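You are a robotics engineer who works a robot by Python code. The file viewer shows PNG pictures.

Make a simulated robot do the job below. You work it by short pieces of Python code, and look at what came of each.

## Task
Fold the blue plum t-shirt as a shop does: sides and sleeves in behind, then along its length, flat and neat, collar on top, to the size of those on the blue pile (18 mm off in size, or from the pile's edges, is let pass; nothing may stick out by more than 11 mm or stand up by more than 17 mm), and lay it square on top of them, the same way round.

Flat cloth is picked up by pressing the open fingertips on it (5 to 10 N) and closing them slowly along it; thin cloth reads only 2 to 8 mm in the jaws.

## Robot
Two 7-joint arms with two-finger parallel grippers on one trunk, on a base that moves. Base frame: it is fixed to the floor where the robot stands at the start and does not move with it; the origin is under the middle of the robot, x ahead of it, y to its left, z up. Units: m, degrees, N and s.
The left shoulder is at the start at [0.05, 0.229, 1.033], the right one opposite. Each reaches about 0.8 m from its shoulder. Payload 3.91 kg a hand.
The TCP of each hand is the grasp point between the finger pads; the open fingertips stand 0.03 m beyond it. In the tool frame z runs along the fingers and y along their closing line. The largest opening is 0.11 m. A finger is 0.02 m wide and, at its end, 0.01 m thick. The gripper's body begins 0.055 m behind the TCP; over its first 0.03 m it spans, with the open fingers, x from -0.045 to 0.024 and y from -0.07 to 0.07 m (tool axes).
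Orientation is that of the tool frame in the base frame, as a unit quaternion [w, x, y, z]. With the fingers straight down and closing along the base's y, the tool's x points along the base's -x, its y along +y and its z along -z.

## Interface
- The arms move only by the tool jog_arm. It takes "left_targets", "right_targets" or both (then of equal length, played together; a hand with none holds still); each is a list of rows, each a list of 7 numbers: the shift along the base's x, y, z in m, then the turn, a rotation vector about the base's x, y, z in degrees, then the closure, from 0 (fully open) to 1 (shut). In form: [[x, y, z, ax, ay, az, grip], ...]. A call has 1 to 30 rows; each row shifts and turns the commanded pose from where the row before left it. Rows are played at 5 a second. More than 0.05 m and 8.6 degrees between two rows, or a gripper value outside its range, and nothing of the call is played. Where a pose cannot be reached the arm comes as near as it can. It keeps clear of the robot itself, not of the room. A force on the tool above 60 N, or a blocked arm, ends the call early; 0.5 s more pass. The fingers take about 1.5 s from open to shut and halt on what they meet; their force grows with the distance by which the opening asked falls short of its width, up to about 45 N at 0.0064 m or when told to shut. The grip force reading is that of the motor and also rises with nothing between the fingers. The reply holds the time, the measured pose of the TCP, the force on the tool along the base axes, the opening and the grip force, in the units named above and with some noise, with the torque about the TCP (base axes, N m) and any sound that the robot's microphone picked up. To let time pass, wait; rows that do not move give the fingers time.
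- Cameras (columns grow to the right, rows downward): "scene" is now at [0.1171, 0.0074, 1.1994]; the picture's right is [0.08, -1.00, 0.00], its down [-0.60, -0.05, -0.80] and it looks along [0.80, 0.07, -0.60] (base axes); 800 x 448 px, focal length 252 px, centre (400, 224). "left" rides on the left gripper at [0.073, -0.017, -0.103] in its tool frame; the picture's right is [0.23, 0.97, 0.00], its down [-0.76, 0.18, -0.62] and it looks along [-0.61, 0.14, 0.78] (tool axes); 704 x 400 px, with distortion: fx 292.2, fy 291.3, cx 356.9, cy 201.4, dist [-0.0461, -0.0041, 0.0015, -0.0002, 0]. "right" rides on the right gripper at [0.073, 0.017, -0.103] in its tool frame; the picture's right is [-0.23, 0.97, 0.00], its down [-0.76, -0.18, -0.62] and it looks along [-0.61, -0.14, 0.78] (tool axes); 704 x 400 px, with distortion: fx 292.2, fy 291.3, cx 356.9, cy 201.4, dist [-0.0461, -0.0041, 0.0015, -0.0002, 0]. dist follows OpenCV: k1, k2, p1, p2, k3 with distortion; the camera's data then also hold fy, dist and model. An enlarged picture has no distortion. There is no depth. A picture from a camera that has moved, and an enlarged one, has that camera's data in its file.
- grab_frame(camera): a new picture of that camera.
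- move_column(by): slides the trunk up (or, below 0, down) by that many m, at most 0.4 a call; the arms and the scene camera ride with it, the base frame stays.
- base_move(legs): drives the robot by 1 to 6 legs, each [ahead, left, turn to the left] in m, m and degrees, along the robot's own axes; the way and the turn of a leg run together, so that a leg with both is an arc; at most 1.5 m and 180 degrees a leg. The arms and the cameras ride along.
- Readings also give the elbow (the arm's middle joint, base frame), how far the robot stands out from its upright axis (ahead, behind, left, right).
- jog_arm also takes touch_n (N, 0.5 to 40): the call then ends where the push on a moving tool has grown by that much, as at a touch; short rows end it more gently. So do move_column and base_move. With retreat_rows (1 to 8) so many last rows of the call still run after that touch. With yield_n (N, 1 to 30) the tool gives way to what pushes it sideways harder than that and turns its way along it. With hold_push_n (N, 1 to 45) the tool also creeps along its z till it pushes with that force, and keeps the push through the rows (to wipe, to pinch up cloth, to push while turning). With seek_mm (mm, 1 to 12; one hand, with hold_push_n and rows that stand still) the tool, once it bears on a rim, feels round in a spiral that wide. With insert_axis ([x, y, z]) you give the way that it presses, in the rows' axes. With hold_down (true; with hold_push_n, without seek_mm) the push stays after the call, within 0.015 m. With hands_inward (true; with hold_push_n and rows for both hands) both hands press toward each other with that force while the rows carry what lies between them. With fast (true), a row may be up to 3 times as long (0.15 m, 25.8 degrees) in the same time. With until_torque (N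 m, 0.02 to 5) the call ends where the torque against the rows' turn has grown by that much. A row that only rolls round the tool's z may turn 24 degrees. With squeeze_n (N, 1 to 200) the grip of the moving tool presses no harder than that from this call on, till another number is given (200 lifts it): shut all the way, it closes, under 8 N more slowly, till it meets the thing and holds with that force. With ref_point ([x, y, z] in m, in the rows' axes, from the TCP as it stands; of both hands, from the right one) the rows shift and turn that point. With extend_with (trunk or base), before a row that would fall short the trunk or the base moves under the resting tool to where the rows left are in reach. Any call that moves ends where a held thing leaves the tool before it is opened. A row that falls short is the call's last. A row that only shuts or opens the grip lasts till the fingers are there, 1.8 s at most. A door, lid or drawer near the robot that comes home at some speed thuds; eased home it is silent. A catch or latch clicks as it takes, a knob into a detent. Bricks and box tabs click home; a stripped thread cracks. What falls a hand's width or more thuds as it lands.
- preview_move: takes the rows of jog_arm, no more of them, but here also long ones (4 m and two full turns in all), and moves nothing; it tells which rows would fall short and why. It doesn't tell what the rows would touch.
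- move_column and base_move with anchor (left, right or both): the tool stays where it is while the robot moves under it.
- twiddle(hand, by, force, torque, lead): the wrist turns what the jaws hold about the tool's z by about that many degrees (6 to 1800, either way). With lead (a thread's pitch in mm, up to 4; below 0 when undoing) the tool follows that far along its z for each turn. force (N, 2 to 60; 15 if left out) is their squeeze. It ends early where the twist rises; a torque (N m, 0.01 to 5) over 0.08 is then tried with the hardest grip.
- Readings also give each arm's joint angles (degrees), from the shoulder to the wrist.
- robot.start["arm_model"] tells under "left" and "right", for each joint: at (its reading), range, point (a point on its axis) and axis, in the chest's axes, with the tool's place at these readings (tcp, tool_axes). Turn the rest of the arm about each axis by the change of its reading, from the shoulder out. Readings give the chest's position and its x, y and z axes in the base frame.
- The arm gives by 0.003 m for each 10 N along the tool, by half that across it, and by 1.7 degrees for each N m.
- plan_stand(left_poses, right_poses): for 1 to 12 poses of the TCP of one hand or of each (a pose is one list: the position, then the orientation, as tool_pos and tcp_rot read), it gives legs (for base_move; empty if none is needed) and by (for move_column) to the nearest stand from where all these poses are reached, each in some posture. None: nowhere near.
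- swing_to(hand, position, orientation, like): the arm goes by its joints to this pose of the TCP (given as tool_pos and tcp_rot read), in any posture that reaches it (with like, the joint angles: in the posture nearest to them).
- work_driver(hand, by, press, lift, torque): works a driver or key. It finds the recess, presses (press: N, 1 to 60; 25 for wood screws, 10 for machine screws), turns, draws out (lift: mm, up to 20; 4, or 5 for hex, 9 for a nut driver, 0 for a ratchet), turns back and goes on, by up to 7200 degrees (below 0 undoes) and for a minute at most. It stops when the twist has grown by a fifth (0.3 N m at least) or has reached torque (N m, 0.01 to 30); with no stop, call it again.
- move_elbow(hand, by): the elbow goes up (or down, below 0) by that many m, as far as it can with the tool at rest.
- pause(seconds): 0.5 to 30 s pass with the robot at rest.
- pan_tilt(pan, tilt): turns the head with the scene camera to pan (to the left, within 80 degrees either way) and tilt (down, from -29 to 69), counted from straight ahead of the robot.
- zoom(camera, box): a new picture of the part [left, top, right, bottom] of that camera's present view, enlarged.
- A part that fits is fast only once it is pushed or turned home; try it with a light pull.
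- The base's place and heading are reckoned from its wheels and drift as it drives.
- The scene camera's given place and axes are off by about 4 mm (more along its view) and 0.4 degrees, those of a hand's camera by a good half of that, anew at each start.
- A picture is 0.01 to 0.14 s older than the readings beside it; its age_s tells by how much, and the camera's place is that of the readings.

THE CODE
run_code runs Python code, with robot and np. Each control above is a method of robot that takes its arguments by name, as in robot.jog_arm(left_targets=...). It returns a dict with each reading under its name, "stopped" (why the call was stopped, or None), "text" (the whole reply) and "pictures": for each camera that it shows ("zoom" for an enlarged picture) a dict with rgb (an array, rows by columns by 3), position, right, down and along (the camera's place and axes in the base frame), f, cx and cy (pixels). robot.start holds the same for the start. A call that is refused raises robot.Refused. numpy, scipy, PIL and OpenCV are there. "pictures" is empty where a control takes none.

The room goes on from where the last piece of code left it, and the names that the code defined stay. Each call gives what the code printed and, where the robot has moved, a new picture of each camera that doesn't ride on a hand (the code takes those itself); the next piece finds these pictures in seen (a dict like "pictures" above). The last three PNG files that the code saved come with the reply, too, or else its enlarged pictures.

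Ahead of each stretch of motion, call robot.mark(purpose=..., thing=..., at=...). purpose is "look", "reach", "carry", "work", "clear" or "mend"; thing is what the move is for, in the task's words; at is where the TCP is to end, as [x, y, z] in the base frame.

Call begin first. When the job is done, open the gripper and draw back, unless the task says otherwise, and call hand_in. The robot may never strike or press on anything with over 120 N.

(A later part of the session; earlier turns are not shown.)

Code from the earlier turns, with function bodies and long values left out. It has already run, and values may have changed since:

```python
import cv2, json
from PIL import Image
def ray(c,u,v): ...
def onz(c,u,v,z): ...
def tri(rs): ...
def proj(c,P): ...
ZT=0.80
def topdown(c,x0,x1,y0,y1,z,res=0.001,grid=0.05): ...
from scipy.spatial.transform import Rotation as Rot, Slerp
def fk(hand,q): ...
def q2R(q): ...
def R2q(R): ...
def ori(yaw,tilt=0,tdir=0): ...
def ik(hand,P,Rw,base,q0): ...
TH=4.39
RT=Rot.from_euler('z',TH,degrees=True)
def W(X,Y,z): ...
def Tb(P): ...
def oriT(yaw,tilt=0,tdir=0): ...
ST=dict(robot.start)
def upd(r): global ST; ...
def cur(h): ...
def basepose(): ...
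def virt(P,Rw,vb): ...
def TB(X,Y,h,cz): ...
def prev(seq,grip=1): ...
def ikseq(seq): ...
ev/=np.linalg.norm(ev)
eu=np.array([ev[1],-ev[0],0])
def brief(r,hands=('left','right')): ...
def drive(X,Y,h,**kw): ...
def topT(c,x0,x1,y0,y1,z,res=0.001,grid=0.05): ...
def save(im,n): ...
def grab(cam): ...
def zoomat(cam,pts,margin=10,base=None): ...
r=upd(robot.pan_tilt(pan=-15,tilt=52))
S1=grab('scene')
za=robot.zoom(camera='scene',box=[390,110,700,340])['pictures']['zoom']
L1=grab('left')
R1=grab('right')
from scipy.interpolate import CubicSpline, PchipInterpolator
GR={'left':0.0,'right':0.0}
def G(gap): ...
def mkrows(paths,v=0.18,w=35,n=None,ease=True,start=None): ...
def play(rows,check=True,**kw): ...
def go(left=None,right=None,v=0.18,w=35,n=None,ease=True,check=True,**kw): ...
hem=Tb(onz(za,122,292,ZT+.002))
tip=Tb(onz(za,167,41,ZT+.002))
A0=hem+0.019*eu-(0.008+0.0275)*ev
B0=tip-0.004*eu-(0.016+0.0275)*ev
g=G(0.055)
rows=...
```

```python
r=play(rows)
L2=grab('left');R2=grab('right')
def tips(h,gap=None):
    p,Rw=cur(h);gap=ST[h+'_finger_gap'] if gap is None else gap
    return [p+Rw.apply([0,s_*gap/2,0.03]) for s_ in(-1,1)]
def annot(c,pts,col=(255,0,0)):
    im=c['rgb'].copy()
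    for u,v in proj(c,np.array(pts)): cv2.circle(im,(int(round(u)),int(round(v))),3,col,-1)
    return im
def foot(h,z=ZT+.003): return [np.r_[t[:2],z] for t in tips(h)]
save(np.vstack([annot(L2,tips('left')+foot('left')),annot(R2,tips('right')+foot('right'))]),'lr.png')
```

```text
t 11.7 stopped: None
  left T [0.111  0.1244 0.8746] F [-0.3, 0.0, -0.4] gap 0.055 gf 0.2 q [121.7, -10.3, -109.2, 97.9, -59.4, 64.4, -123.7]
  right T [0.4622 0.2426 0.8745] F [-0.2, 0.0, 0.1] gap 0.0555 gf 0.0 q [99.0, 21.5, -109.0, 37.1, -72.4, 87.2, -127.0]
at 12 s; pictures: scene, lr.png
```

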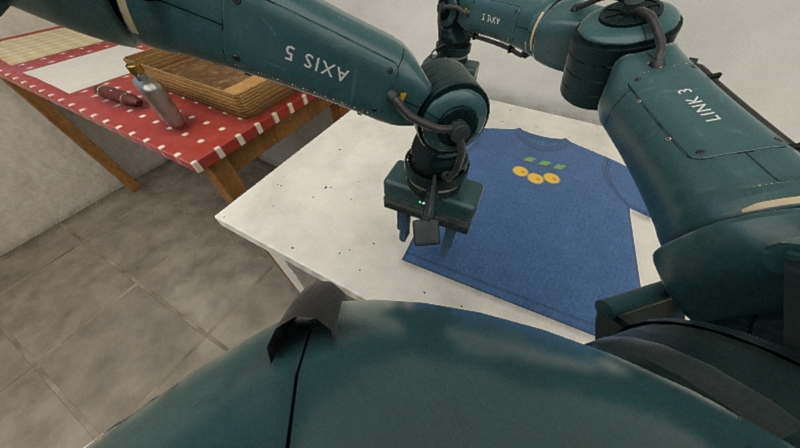

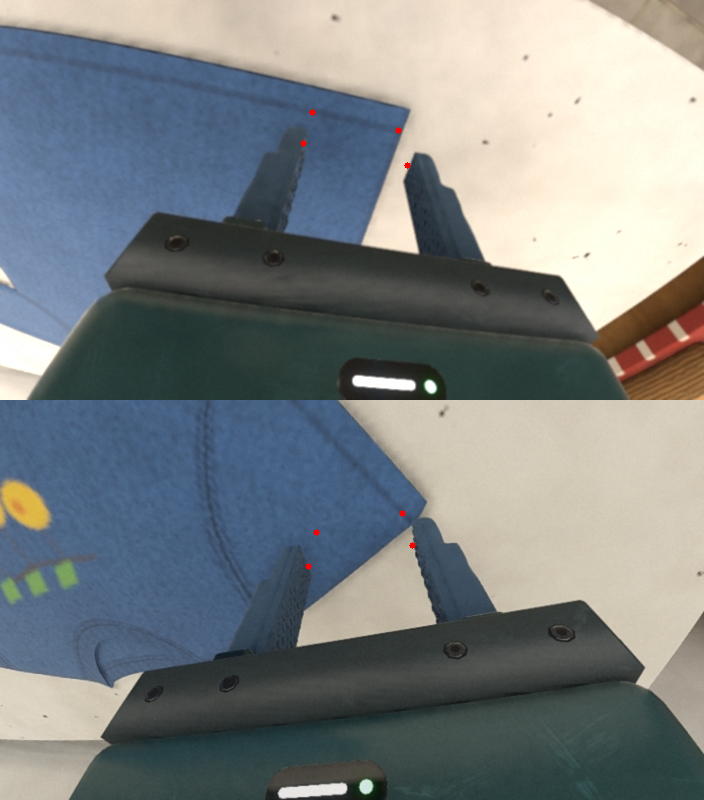

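```python
print(Tb(onz(L2,410,110,ZT+.002)),Tb(onz(R2,427,102,ZT+.002)))
A0=A0-0.005*ev
r=go(left=[(W(A0[0],A0[1],.850),oriT(3.7),g),(W(A0[0],A0[1],.822),oriT(3.7),g)],right=[(W(B0[0],B0[1],.850),oriT(3.7),g),(W(B0[0],B0[1],.822),oriT(3.7),g)],v=0.03,ease=False,touch_n=2.5)
print(r['text'])
L3=grab('left');R3=grab('right');save(np.vstack([L3['rgb'],R3['rgb']]),'lr.png')
```

```text
[0.0949 0.1545 0.802 ] [0.4561 0.286  0.802 ]
t 14.1 stopped: stopped in row 8 (right hand): the force on the tool changed by as much as was asked; the commanded pose now lies on the row's line, as far along as the tool got
  left T [0.1114 0.1201 0.8371] F [0.0, 0.0, -0.1] gap 0.055 gf 0.1 q [118.9, -12.8, -113.1, 97.8, -61.5, 59.6, -122.6]
  right T [0.4635 0.2419 0.8371] F [0.3, 0.0, 1.6] gap 0.0555 gf 0.6 q [95.2, 21.4, -109.0, 36.3, -73.0, 84.2, -127.6]
time_s: 14.1
left_tool_pos: [0.5396, 0.1283, 0.8371]
left_tcp_rot: [0.0, -0.07, 0.998, -0.003]
left_force: [0.0, 0.0, -0.1]
left_torque: [-0.01, 0.0, -0.01]
left_finger_gap: 0.055
left_finger_force: 0.1
left_joint angles: [118.9, -12.8, -113.1, 97.8, -61.5, 59.6, -122.6]
left_elbow: [0.3551, 0.3201, 1.1689]
right_tool_pos: [0.8813, 0.2767, 0.8371]
right_tcp_rot: [-0.004, -0.071, 0.997, 0.001]
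right_force: [0.3, 0.0, 1.6]
right_torque: [0.03, 0.06, 0.0]
right_finger_gap: 0.0555
right_finger_force: 0.6
right_joint angles: [95.2, 21.4, -109.0, 36.3, -73.0, 84.2, -127.6]
right_elbow: [0.7189, 0.026, 1.053]
left joints allow a turn about the tool's z of: [50.0, -90.0]
right joints allow a turn about the tool's z of: [300.0, -40.0]
trunk travel left (down, up): [-0.252, 0.251]
robot x, y, heading: [0.2455, -0.005, 47.7]
stands out: [0.69, 0.3, 0.3, 0.39]
chest position: [0.2469, -0.0086, 1.0322]
chest axes: [[0.6773, 0.7357, 0.0001], [-0.7357, 0.6773, -0.0001], [-0.0001, -0.0001, 1.0]]
head pan, tilt: [-15.1, 52.0]
stops so far: 1
stopped in row 8 (right hand): the force on the tool changed by as much as was asked; the commanded pose now lies on the row's line, as far along as the tool got
at 14 s; pictures: scene, lr.png
```

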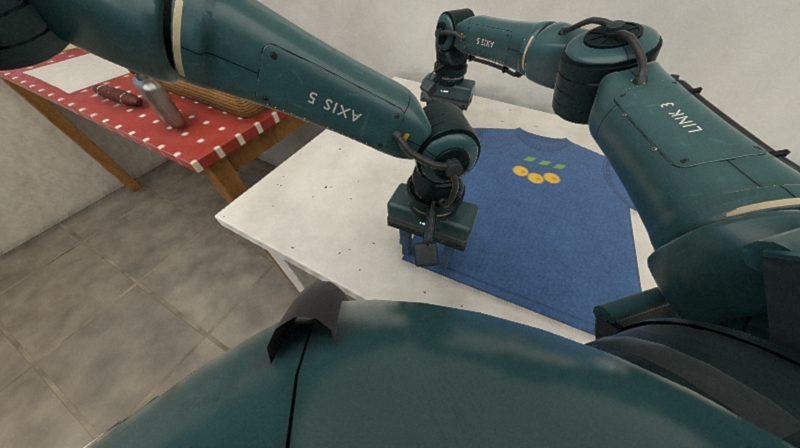

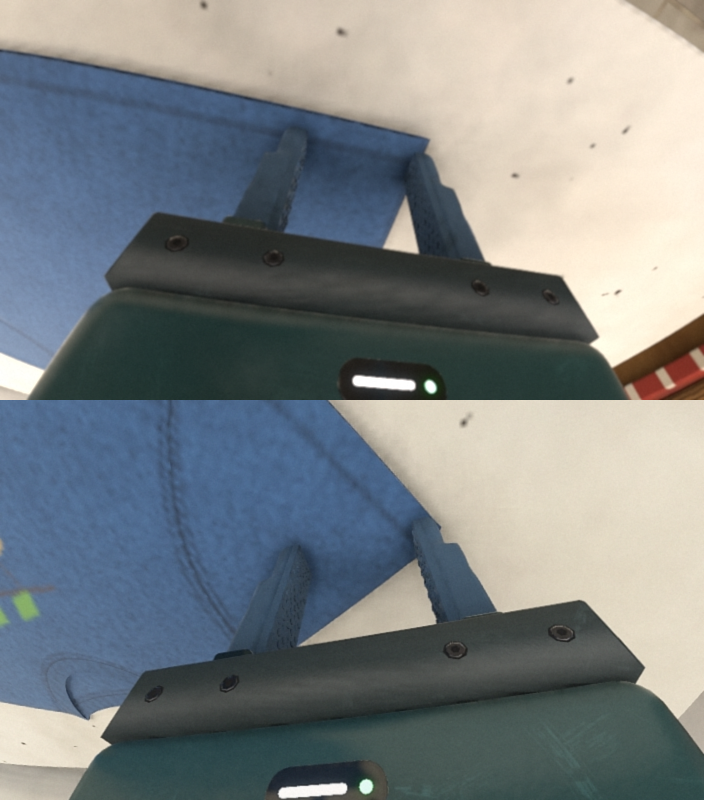

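```python
robot.mark(purpose='work',thing='blue plum t-shirt: pinch hem corner and cuff',at=[float(v) for v in W(B0[0],B0[1],.835)])
rows=[[0,0,0,0,0,0,g]]*6+[[0,0,0,0,0,0,float(x)] for x in np.linspace(g,1,11)[1:]]+[[0,0,0,0,0,0,1.0]]*2
r=play({'left_targets':rows,'right_targets':rows},check=False,hold_push_n=7)
print(r['text'][-600:])
def handzoom(h,box=(230,60,490,240)): return robot.zoom(camera=h,box=list(box))['pictures']['zoom']
zl=handzoom('left');zr=handzoom('right');save(zl['rgb'],'a.png');save(zr['rgb'],'b.png')
```

```text
t 24.9 stopped: None
  left T [0.1111 0.1199 0.834 ] F [0.7, 1.1, 6.1] gap 0.0037 gf 45.5 q [118.4, -12.9, -113.3, 97.9, -62.3, 59.3, -121.8]
  right T [0.4627 0.2423 0.8365] F [-1.1, -1.7, 8.8] gap 0.003 gf 45.0 q [94.9, 21.2, -108.7, 35.9, -73.2, 84.2, -127.7]
06, 0.14, 0.03]
right_finger_gap: 0.003
right_finger_force: 45.0
right_joint angles: [94.9, 21.2, -108.7, 35.9, -73.2, 84.2, -127.7]
right_elbow: [0.7188, 0.0268, 1.0509]
left joints allow a turn about the tool's z of: [50.0, -90.0]
right joints allow a turn about the tool's z of: [300.0, -40.0]
trunk travel left (down, up): [-0.252, 0.251]
robot x, y, heading: [0.2455, -0.005, 47.7]
stands out: [0.69, 0.3, 0.3, 0.39]
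chest position: [0.2459, -0.009, 1.0321]
chest axes: [[0.6773, 0.7357, 0.0013], [-0.7357, 0.6773, -0.0005], [-0.0013, -0.0006, 1.0]]
head pan, tilt: [-15.1, 52.0]
stops so far: 1
at 25 s; pictures: scene, a.png, b.png
```

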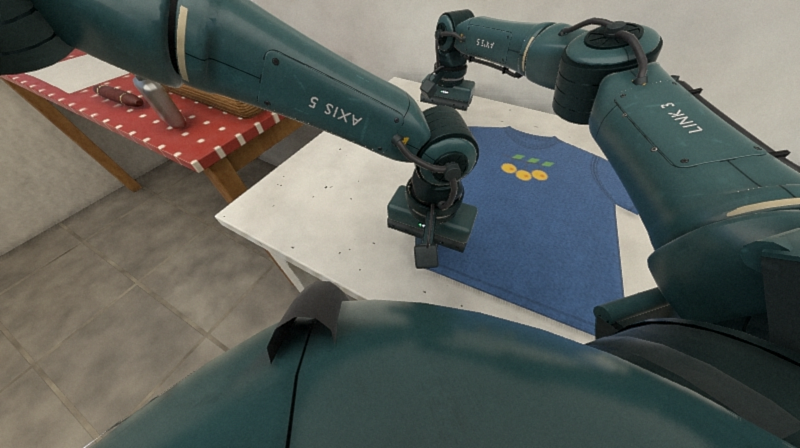

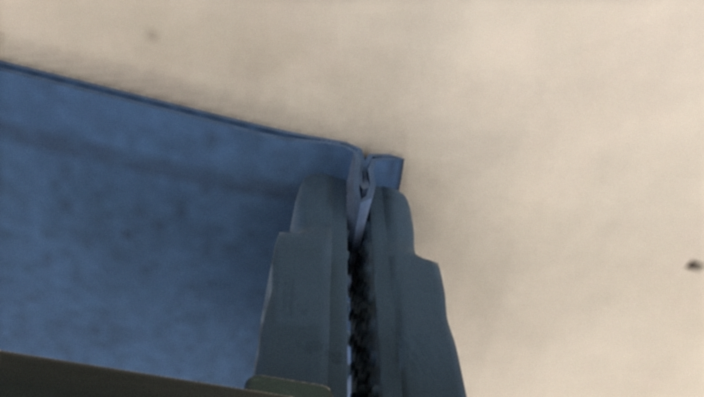

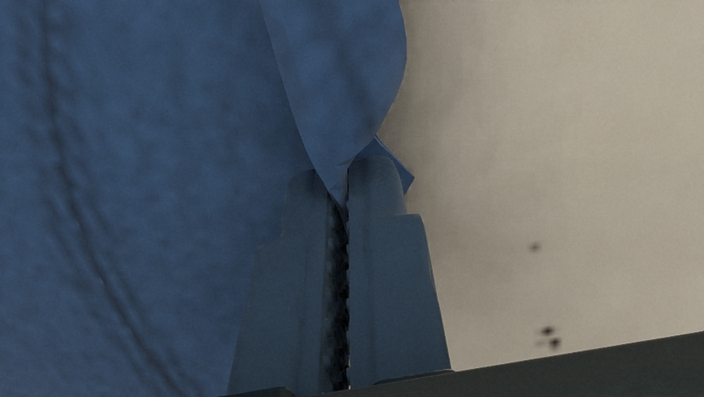

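```python
b=basepose();bv=(b[0],b[1],b[2],1.2)
XA,XB=0.05,0.408
seq=[(bv,(W(.111,.12,1.0),oriT(3.7)),(W(.4627,.2423,1.0),oriT(3.7))),
 (bv,(W(XA,.44,1.25),oriT(10,25,90)),(W(XB,.44,1.345),oriT(0,40,80))),
 (bv,(W(XA,.25,1.05),oriT(0,15,90)),(W(XB,.25,1.145),oriT(0,25,90))),
 (bv,(W(XA,.12,.92),oriT(0,10,90)),(W(XB,.12,1.015),oriT(0,10,90))),
 (bv,(W(XA,.07,.87),oriT(0,0,90)),(W(XB,.07,.96),oriT(0,0,90))),
 (bv,(W(XA,.09,.84),oriT(0,0,90)),(W(XB,.19,.84),oriT(0,0,90)))]
ikseq(seq);print(prev(seq)['text'])
robot.mark(purpose='work',thing='blue plum t-shirt: lift to turn it over',at=[float(v) for v in W(XB,.44,1.345)])
r=upd(robot.move_column(by=0.168));brief(r)
L3=grab('left');R3=grab('right');save(np.vstack([L3['rgb'],R3['rgb']]),'lr.png')
```

```text
[ 118  -14 -113   97  -62   60 -122] e0/0 | [  95   23 -109   39  -74   83 -126] e0/0 |
 [ 144   21 -121   93  -65   90 -158] e0/0 | [ 115   -2  -70    8  -90   73 -124] e20/7 |
 [ 130    3 -118  114  -68   67 -127] e0/0 | [ 101    9  -59    5 -102  104 -140] e44/16 |
 [ 111  -20 -119  107  -81   60 -104] e0/0 | [  87   16  -13    5 -157  112 -152] e72/25 |
 [  95  -20 -119  102  -92   59 -102] e0/0 | [  80   18  -16    5 -161  111 -154] e74/26 |
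 [  92  -18 -124  101  -95   56 -103] e0/0 | [  70    6  -17    5 -161   87 -142] e32/12 |
right hand would fall short: row 2, 3 (row 2: the arm is stretched; short by 0.157 m and 15.0 degrees; another posture of the arm reaches the last pose; with extend_with the robot looks for a place from which the rows are in reach)
t 27.5 stopped: None
  left T [0.1115 0.1206 0.9982] F [0.1, 0.2, -0.2] gap 0.0037 gf 45.1 q [118.2, -13.0, -113.6, 97.9, -62.4, 59.0, -121.8]
  right T [0.4634 0.2417 0.9992] F [0.1, 0.0, -0.2] gap 0.003 gf 45.5 q [94.8, 21.3, -109.0, 36.3, -73.2, 83.8, -127.5]
at 28 s; pictures: scene, lr.png
```

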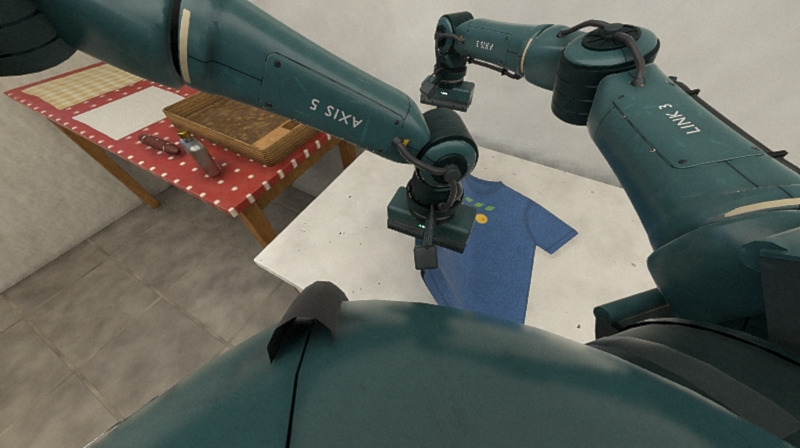

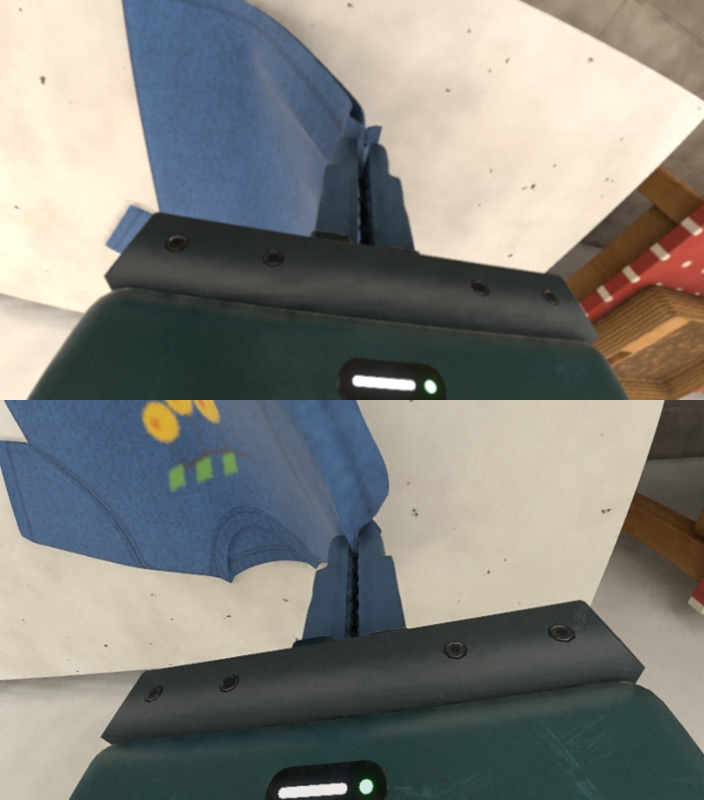

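```python
def TP(X,Y,z,yaw=0,tilt=0,tdir=90,g=None):
    """pose from the fingertip point (table frame)"""
    Rw=oriT(yaw,tilt,tdir);return (W(X,Y,z)-Rw.apply([0,0,0.03]),Rw,g)
bv=(b[0],b[1],b[2],1.265)
XA,XB=0.045,0.402
seq=[(bv,TP(.111,.12,1.035,3.7),TP(.4627,.2423,1.035,3.7)),
 (bv,TP(.07,.28,1.14,5,12),TP(.43,.32,1.21,0,30,80)),
 (bv,TP(XA,.44,1.225,5,20),TP(XB,.44,1.32,0,50,80)),
 (bv,TP(XA,.25,1.02,0,15),TP(XB,.25,1.115,0,25)),
 (bv,TP(XA,.12,.89,0,10),TP(XB,.12,.985,0,10)),
 (bv,TP(XA,.06,.84),TP(XB,.06,.93)),
 (bv,TP(XA,.08,.81),TP(XB,.18,.81))]
ikseq(seq);print(prev(seq)['text'])
```

```text
[ 118  -14 -113   97  -62   60 -122] e0/0 | [  95   23 -109   39  -74   83 -126] e0/0 |
 [ 132    8 -115  107  -61   73 -134] e0/0 | [ 109   34  -99   61  -72   69 -110] e0/0 |
 [ 139   24 -122  100  -67   85 -157] e0/0 | [ 111   19  -92   46  -71   57 -110] e0/0 |
 [ 121   -1 -121  115  -79   64 -118] e0/0 | [ 105   47 -104   81  -73   65 -106] e0/0 |
 [  95  -20 -123  103  -95   65 -100] e0/0 | [  99   59 -114   92  -83   64 -107] e0/0 |
 [  80  -20 -123   96 -104   62 -101] e0/0 | [  96   60 -119   91  -88   66 -107] e0/0 |
 [  77  -18 -127   93 -106   59 -103] e0/0 | [  76   32 -115   57  -83   57 -111] e0/0 |
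every row is in reach
at 28 s; pictures: scene
```

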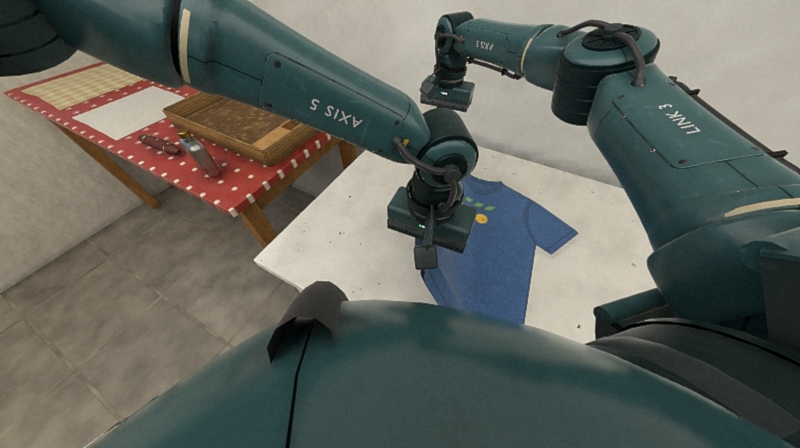

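```python
r=upd(robot.move_column(by=0.065))
r=go(left=[seq[1][1],seq[2][1]],right=[seq[1][2],seq[2][2]],v=0.14)
r=upd(robot.pause(seconds=1))
L3=grab('left');R3=grab('right');save(np.vstack([L3['rgb'],R3['rgb']]),'lr.png')
```

```text
t 34.6 stopped: None
  left T [0.0444 0.4294 1.2537] F [-0.1, -0.1, 0.4] gap 0.0037 gf 45.3 q [139.5, 25.6, -117.5, 96.5, -66.6, 90.5, -159.5]
  right T [0.3975 0.4171 1.3397] F [-0.1, -0.4, -0.8] gap 0.003 gf 45.4 q [112.9, 13.6, -89.8, 35.8, -69.9, 62.4, -113.9]
at 36 s; pictures: scene, lr.png
```

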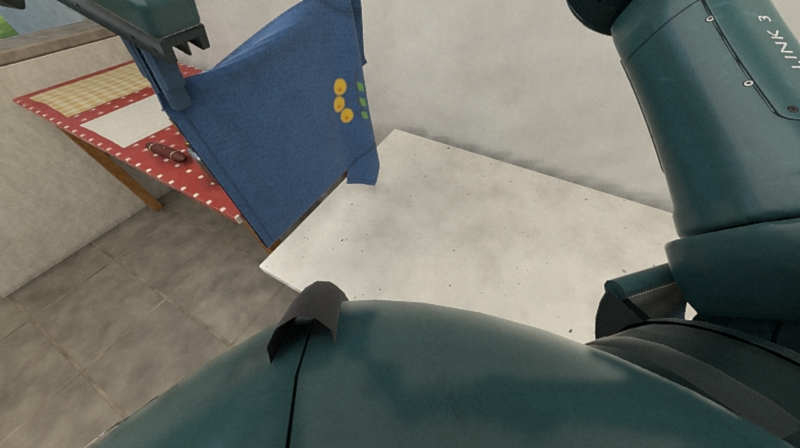

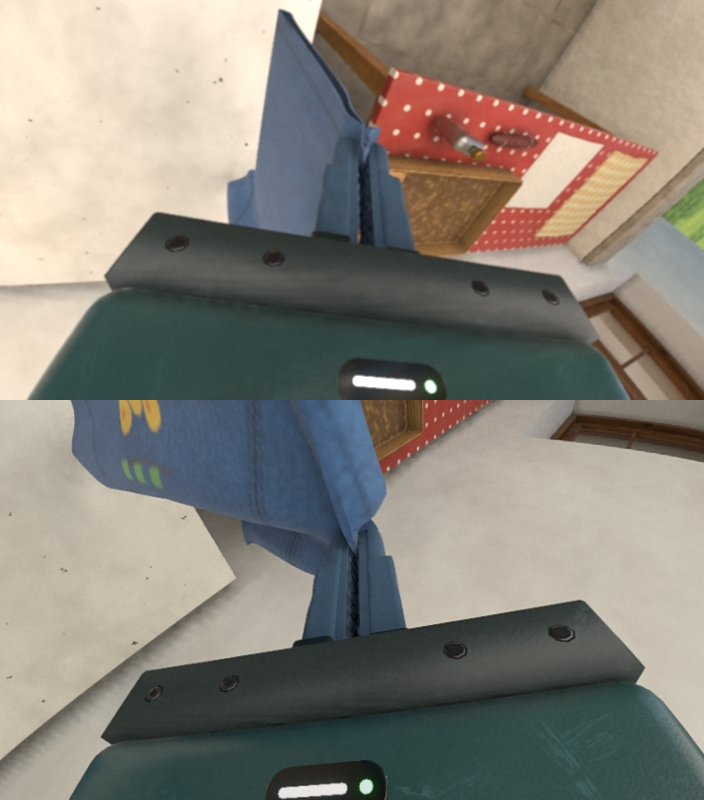

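```python
zh=robot.zoom(camera='scene',box=[130,0,480,270])['pictures']['zoom'];save(zh['rgb'],'a.png')
zr=robot.zoom(camera='right',box=[50,0,420,200])['pictures']['zoom'];save(zr['rgb'],'b.png')
S2=grab('scene')
print(tri([ray(S2,269,247),ray(L3,281,10)]),Tb(tri([ray(S2,269,247),ray(L3,281,10)])[0]))
robot.mark(purpose='look',thing='blue pile',at=[float(v) for v in cur('right')[0]])
r=upd(robot.pan_tilt(pan=-78,tilt=38))
```

```text
(array([0.433 , 0.4468, 0.9205]), [np.float64(0.0042136676805428225), np.float64(0.004213667680542794)]) [0.0295 0.4459 0.9205]
at 37 s; pictures: scene, a.png, b.png
```

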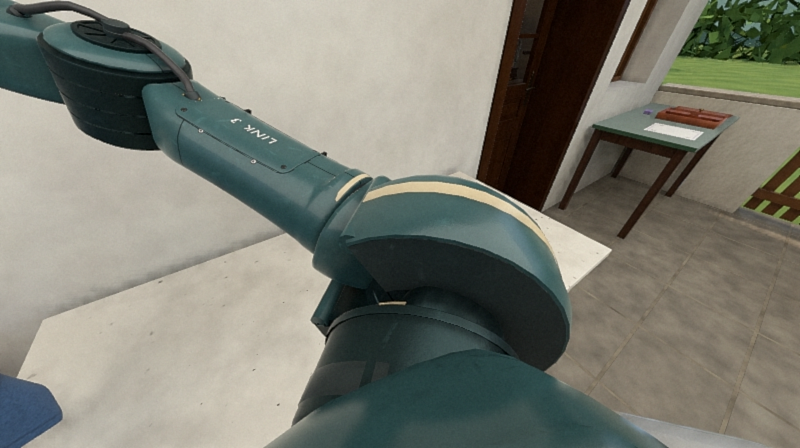

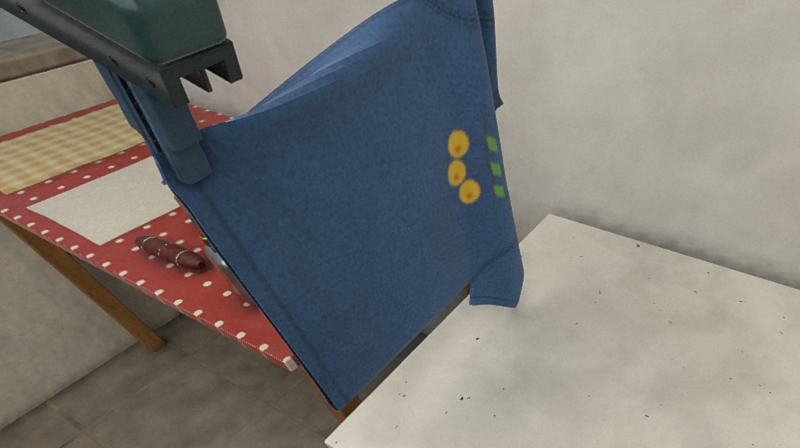

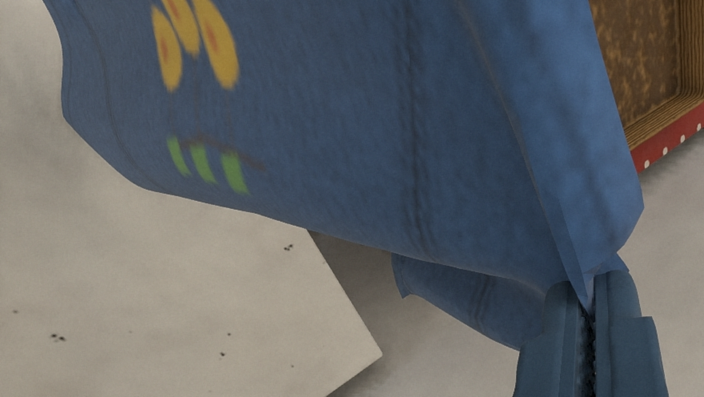

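```python
r=upd(robot.pan_tilt(pan=-8,tilt=50))
print('cuff',Tb(tri([ray(zh,471,303),ray(L3,252,172)])[0]),Tb(tri([ray(zh,518,306),ray(L3,229,184)])[0]))
robot.mark(purpose='work',thing='blue plum t-shirt: lay it face down',at=[float(v) for v in W(XB,.22,1.15)])
r=go(left=[TP(XA,.395,1.195,4,18),TP(XA,.32,1.145,2,14),TP(XA,.22,1.045,0,5)],
     right=[TP(XB,.395,1.29,0,46,82),TP(XB,.32,1.24,0,36,85),TP(XB,.22,1.14,0,22)],v=0.12)
L3=grab('left');R3=grab('right');save(np.vstack([L3['rgb'],R3['rgb']]),'lr.png')
```

```text
cuff [0.3026 0.4413 0.8868] [0.3903 0.4081 0.8188]
t 42.7 stopped: None
  left T [0.0449 0.2176 1.0748] F [0.2, 0.5, 0.0] gap 0.0037 gf 44.9 q [125.6, 6.6, -114.3, 115.8, -65.5, 64.2, -127.3]
  right T [0.4023 0.2084 1.1677] F [-0.2, 0.0, -0.2] gap 0.003 gf 45.0 q [110.0, 48.2, -100.5, 80.1, -71.5, 75.3, -106.0]
at 43 s; pictures: scene, lr.png
```

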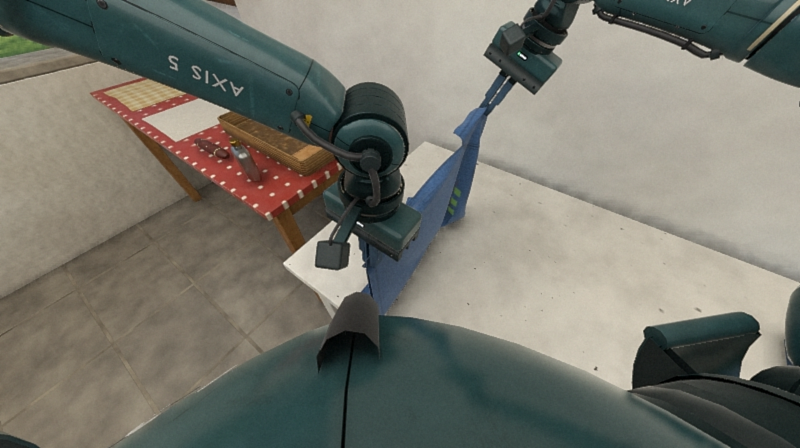

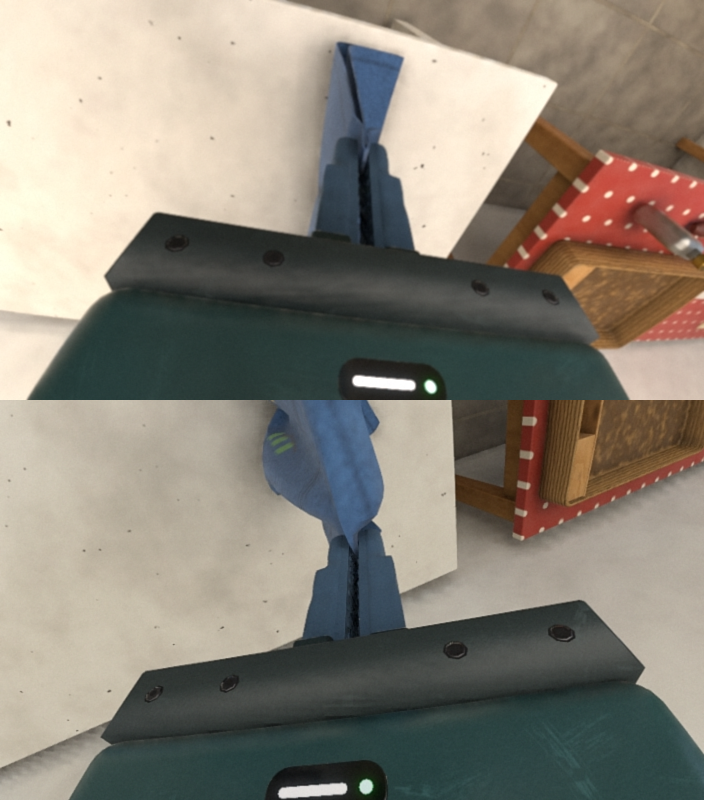

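```python
save(robot.zoom(camera='scene',box=[340,90,560,320])['pictures']['zoom']['rgb'],'a.png')
save(robot.zoom(camera='right',box=[220,0,480,150])['pictures']['zoom']['rgb'],'b.png')
save(robot.zoom(camera='left',box=[260,20,470,240])['pictures']['zoom']['rgb'],'c.png')
print(Tb(onz(L3,403,57,ZT)),Tb(onz(R3,379,25,ZT)))
```

```text
[0.0358 0.298  0.8   ] [0.3964 0.398  0.8   ]
at 44 s; pictures: a.png, b.png, c.png
```

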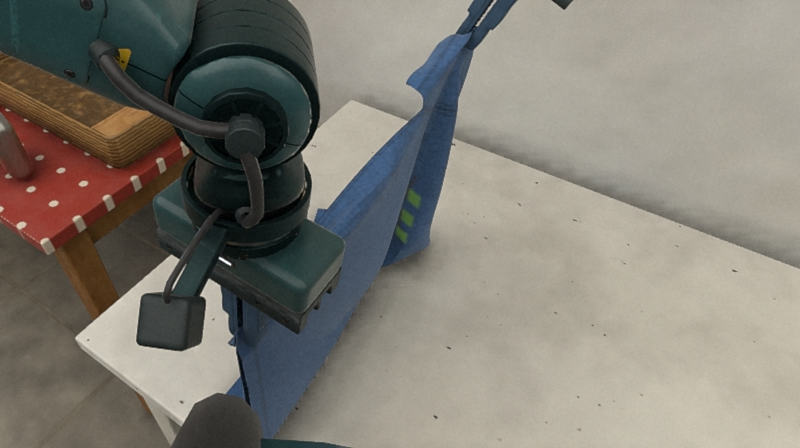

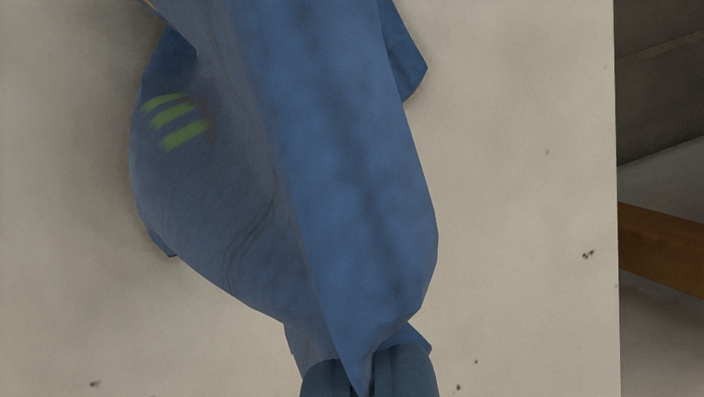

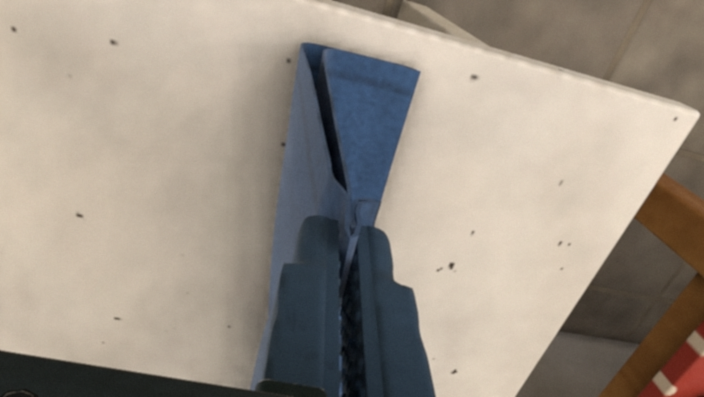

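```python
r=go(left=[TP(XA,.09,0.915,0,-15)],right=[TP(XB,.09,1.005,0,5)],v=0.10)
L3=grab('left');R3=grab('right');save(np.vstack([L3['rgb'],R3['rgb']]),'lr.png')
save(robot.zoom(camera='scene',box=[340,120,600,330])['pictures']['zoom']['rgb'],'a.png')
```

```text
t 46.8 stopped: None
  left T [0.0458 0.0981 0.9445] F [0.3, 0.2, -0.2] gap 0.0037 gf 45.4 q [105.1, -6.8, -120.9, 111.7, -78.9, 40.4, -115.3]
  right T [0.4013 0.0872 1.0348] F [0.4, 0.1, -0.1] gap 0.003 gf 45.0 q [104.6, 61.2, -111.0, 93.8, -82.2, 76.8, -106.3]
at 47 s; pictures: scene, lr.png, a.png
```

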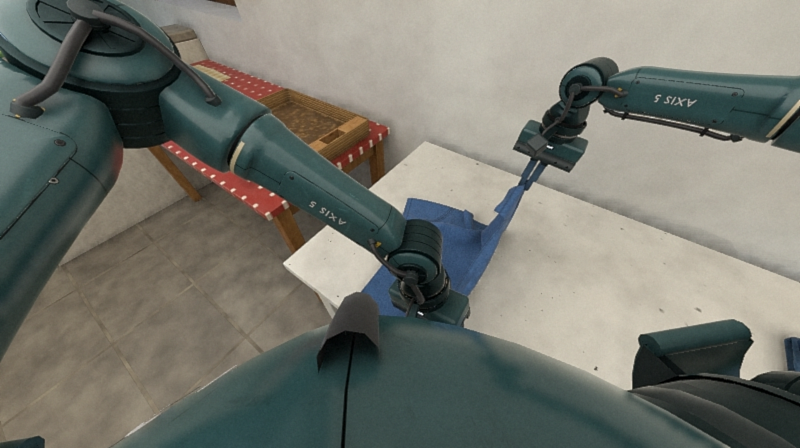

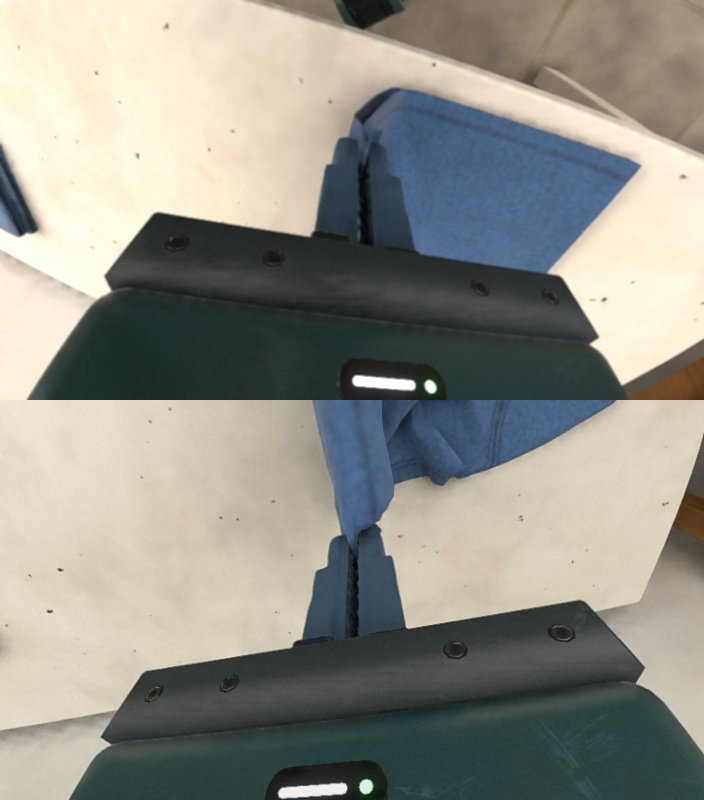

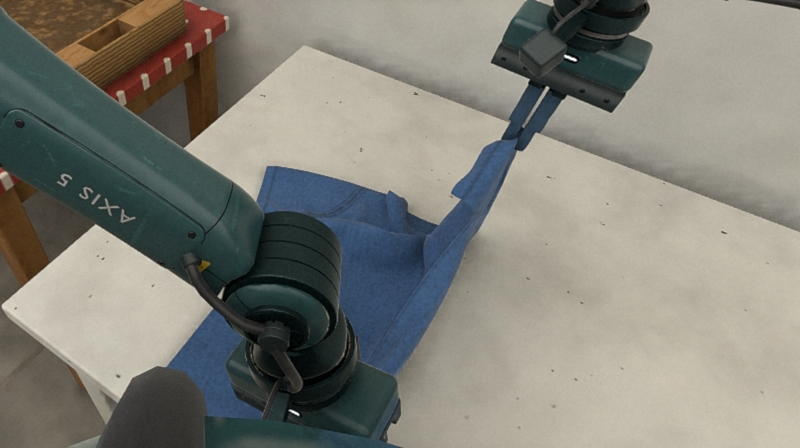

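```python
zz=robot.zoom(camera='scene',box=[400,175,540,280])['pictures']['zoom'];save(zz['rgb'],'a.png')
zr=robot.zoom(camera='right',box=[300,0,620,150])['pictures']['zoom'];save(zr['rgb'],'b.png')
S2=grab('scene');save(topT(S2,-0.05,0.65,-0.2,0.55,ZT+.003),'top.png')
print(Tb(onz(L3,640,166,ZT)))
```

```text
[0.035 0.297 0.8  ]
at 47 s; pictures: a.png, b.png, top.png
```

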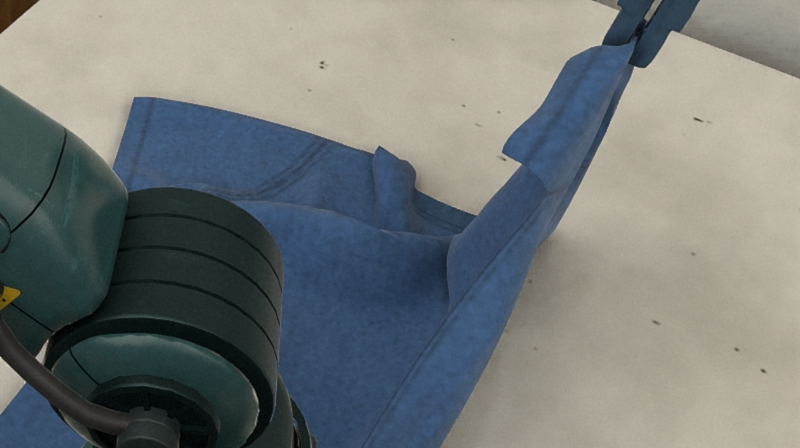

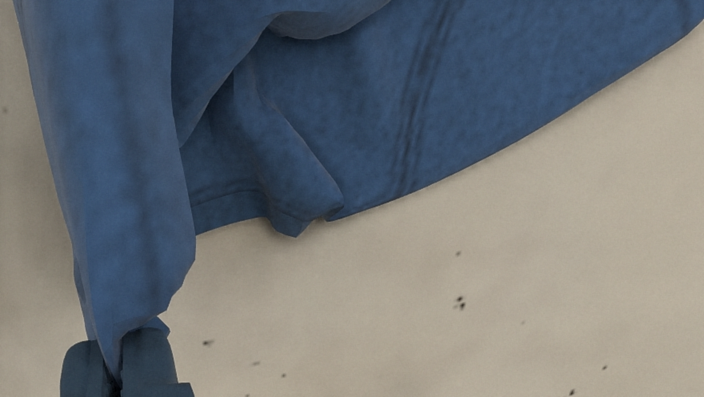

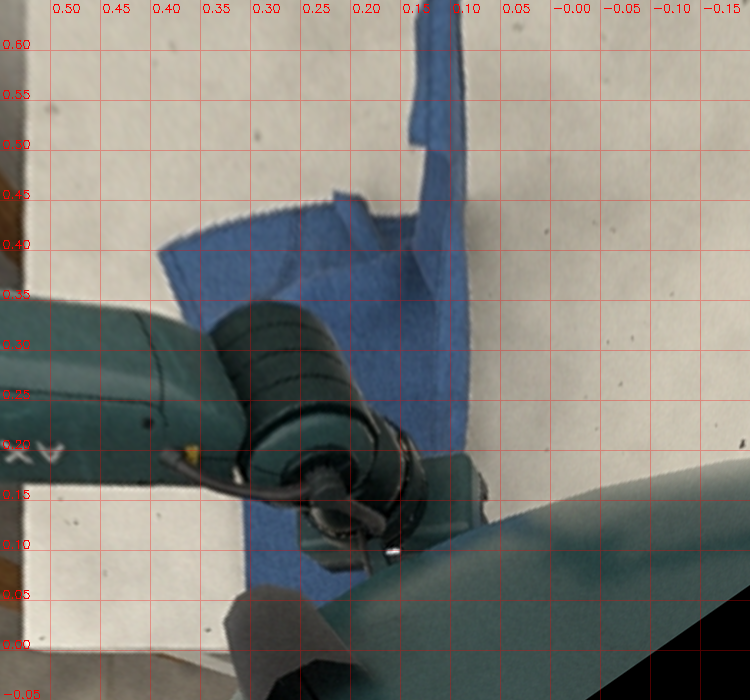

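```python
r=go(left=[TP(XA,.03,0.855,0,-25),TP(XA,.0,0.822,0,-30)],right=[TP(XB+.002,-.02,0.90,0,20),TP(XB+.004,-.095,0.812,0,35)],v=0.10)
if r:
  L3=grab('left');R3=grab('right');save(np.vstack([L3['rgb'],R3['rgb']]),'lr.png')
  zz=robot.zoom(camera='scene',box=[390,160,650,330])['pictures']['zoom'];save(zz['rgb'],'a.png')
  S2=grab('scene');save(topT(S2,-0.05,0.65,-0.3,0.55,ZT+.003),'top.png')
```

```text
t 53.3 stopped: None
  left T [0.0441 0.015  0.8479] F [1.2, 0.3, -0.4] gap 0.0037 gf 45.7 q [77.7, -9.7, -122.8, 98.8, -94.8, 34.2, -115.5]
  right T [ 0.4059 -0.1117  0.8372] F [-0.5, 0.4, 0.6] gap 0.003 gf 45.3 q [-22.9, 56.6, 14.8, 84.7, -86.3, 62.0, -161.9]
at 54 s; pictures: scene, lr.png, a.png, top.png
```

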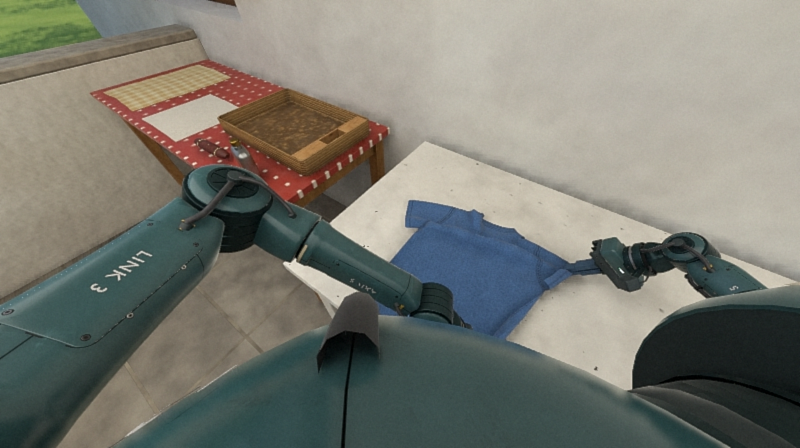

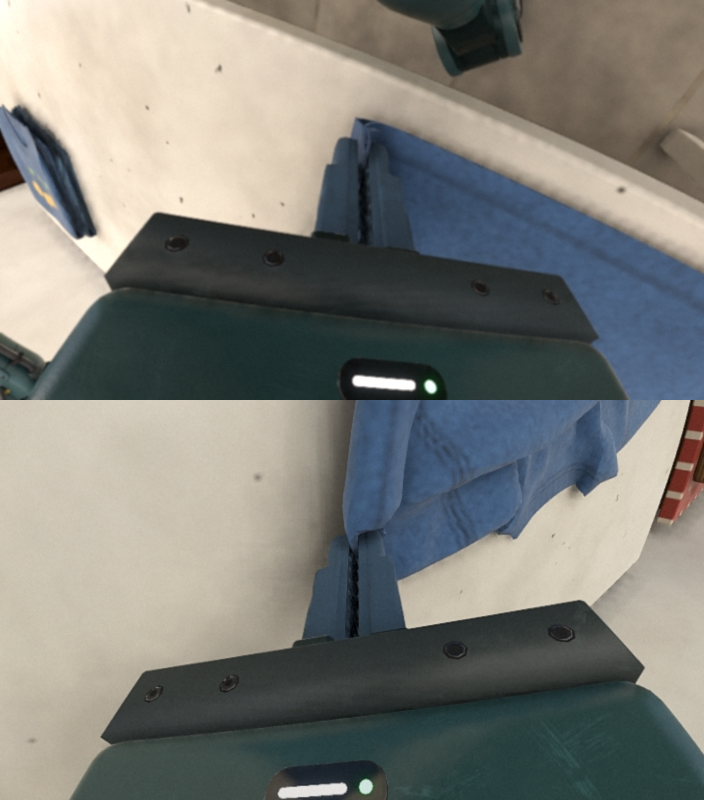

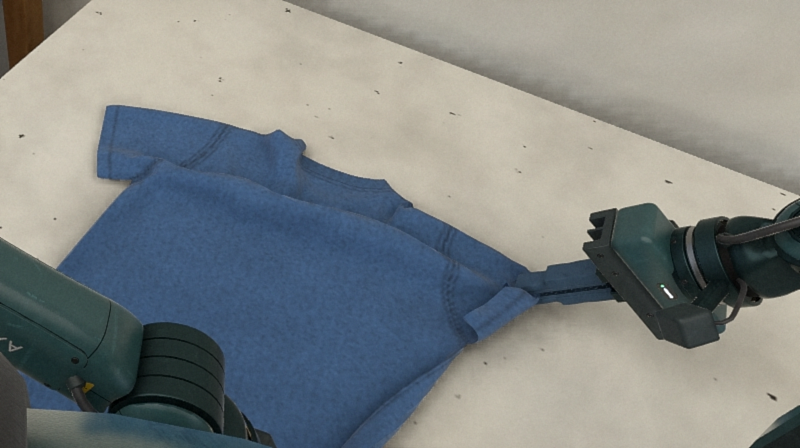

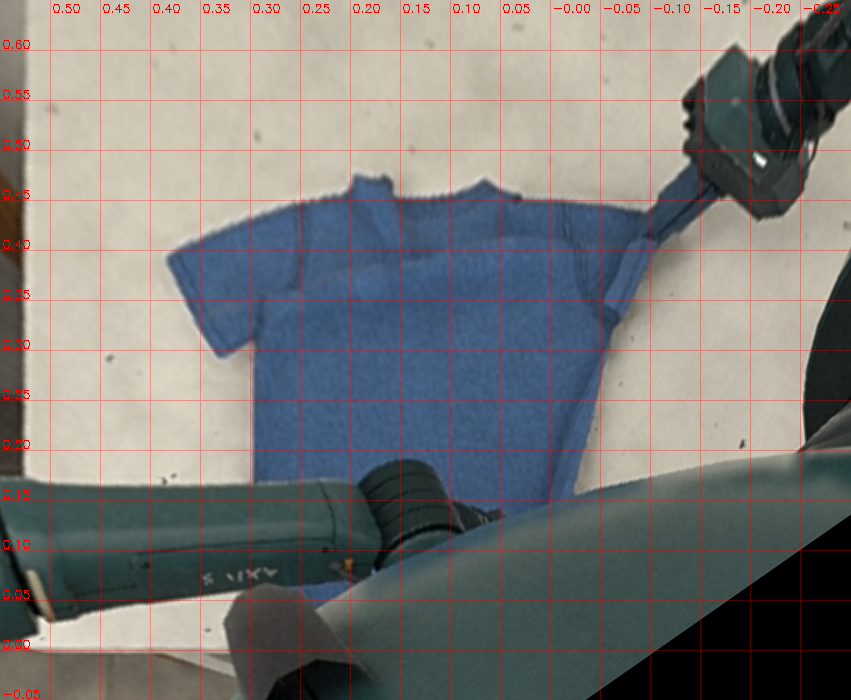

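```python
robot.mark(purpose='mend',thing='blue plum t-shirt: let go of the cuff to draw out the ridge behind the collar',at=[float(v) for v in W(.43,-.13,.90)])
p,Rw=cur('right');yv=Rw.apply([0,1,0]);print(RT.inv().apply(yv))
up=yv if yv[2]>0 else -yv
r=go(right=[(p+up*0.022,Rw,G(0.045)),(p+up*0.022+RT.apply([0,-0.045,0.012]),Rw,G(0.05)),TP(.43,-.13,.89,0,15,90,G(0.06))],v=0.05)
R3=grab('right');save(R3['rgb'],'lr.png')
zz=robot.zoom(camera='scene',box=[390,160,650,330])['pictures']['zoom'];save(zz['rgb'],'a.png')
zp=robot.zoom(camera='left',box=[0,90,130,250])['pictures']['zoom'];save(zp['rgb'],'b.png')
```

```text
[0.004  0.8211 0.5707]
t 57.4 stopped: None
  left T [0.0442 0.015  0.8479] F [0.5, 0.4, -0.3] gap 0.0037 gf 44.7 q [77.7, -9.7, -122.8, 98.8, -94.7, 34.2, -115.6]
  right T [ 0.4305 -0.138   0.9187] F [0.5, -0.1, -0.1] gap 0.0582 gf 0.0 q [-29.7, 75.0, 19.9, 92.1, -91.4, 71.0, -143.1]
at 57 s; pictures: scene, lr.png, a.png, b.png
```

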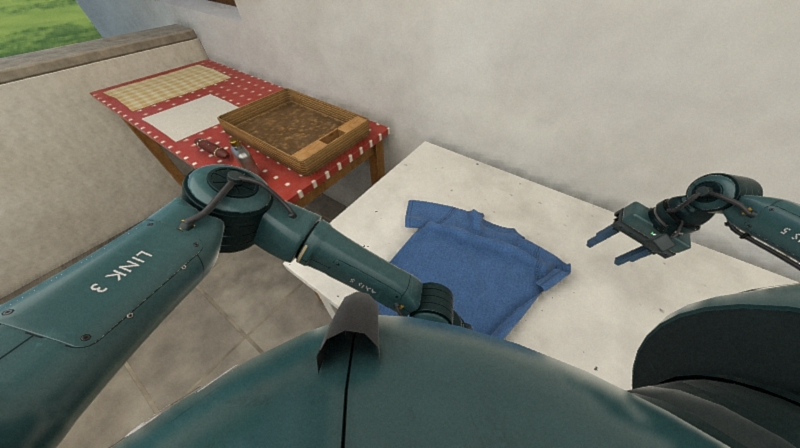

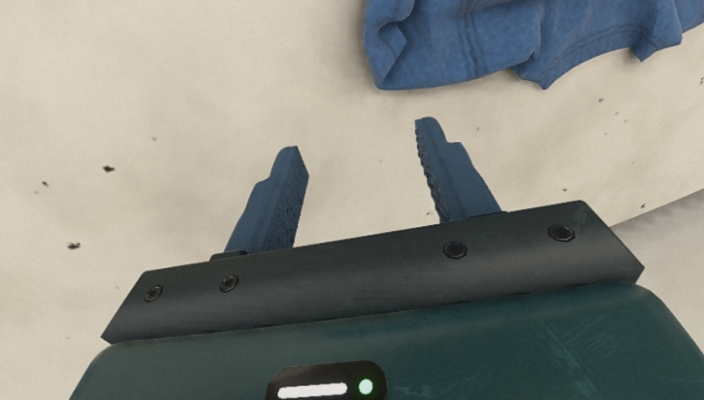

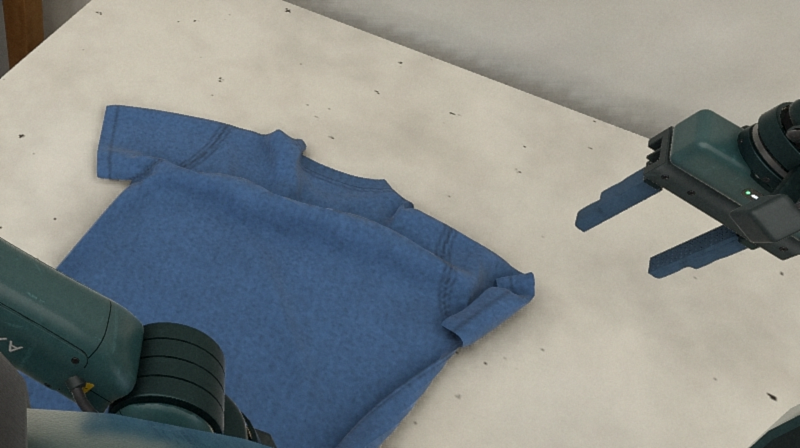

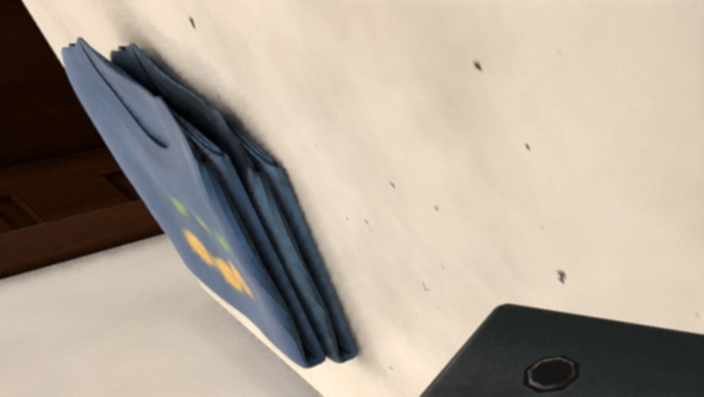

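```python
ZP1=zp
zr=robot.zoom(camera='right',box=[350,0,704,130])['pictures']['zoom'];save(zr['rgb'],'b.png')
zz=robot.zoom(camera='scene',box=[450,195,590,300])['pictures']['zoom'];save(zz['rgb'],'a.png')
zz2=robot.zoom(camera='scene',box=[390,160,650,330])['pictures']['zoom']
save(topT(zz2,0.2,0.6,-0.2,0.45,ZT+.005,0.0007),'top.png')
```

```text
at 57 s; pictures: b.png, a.png, top.png
```

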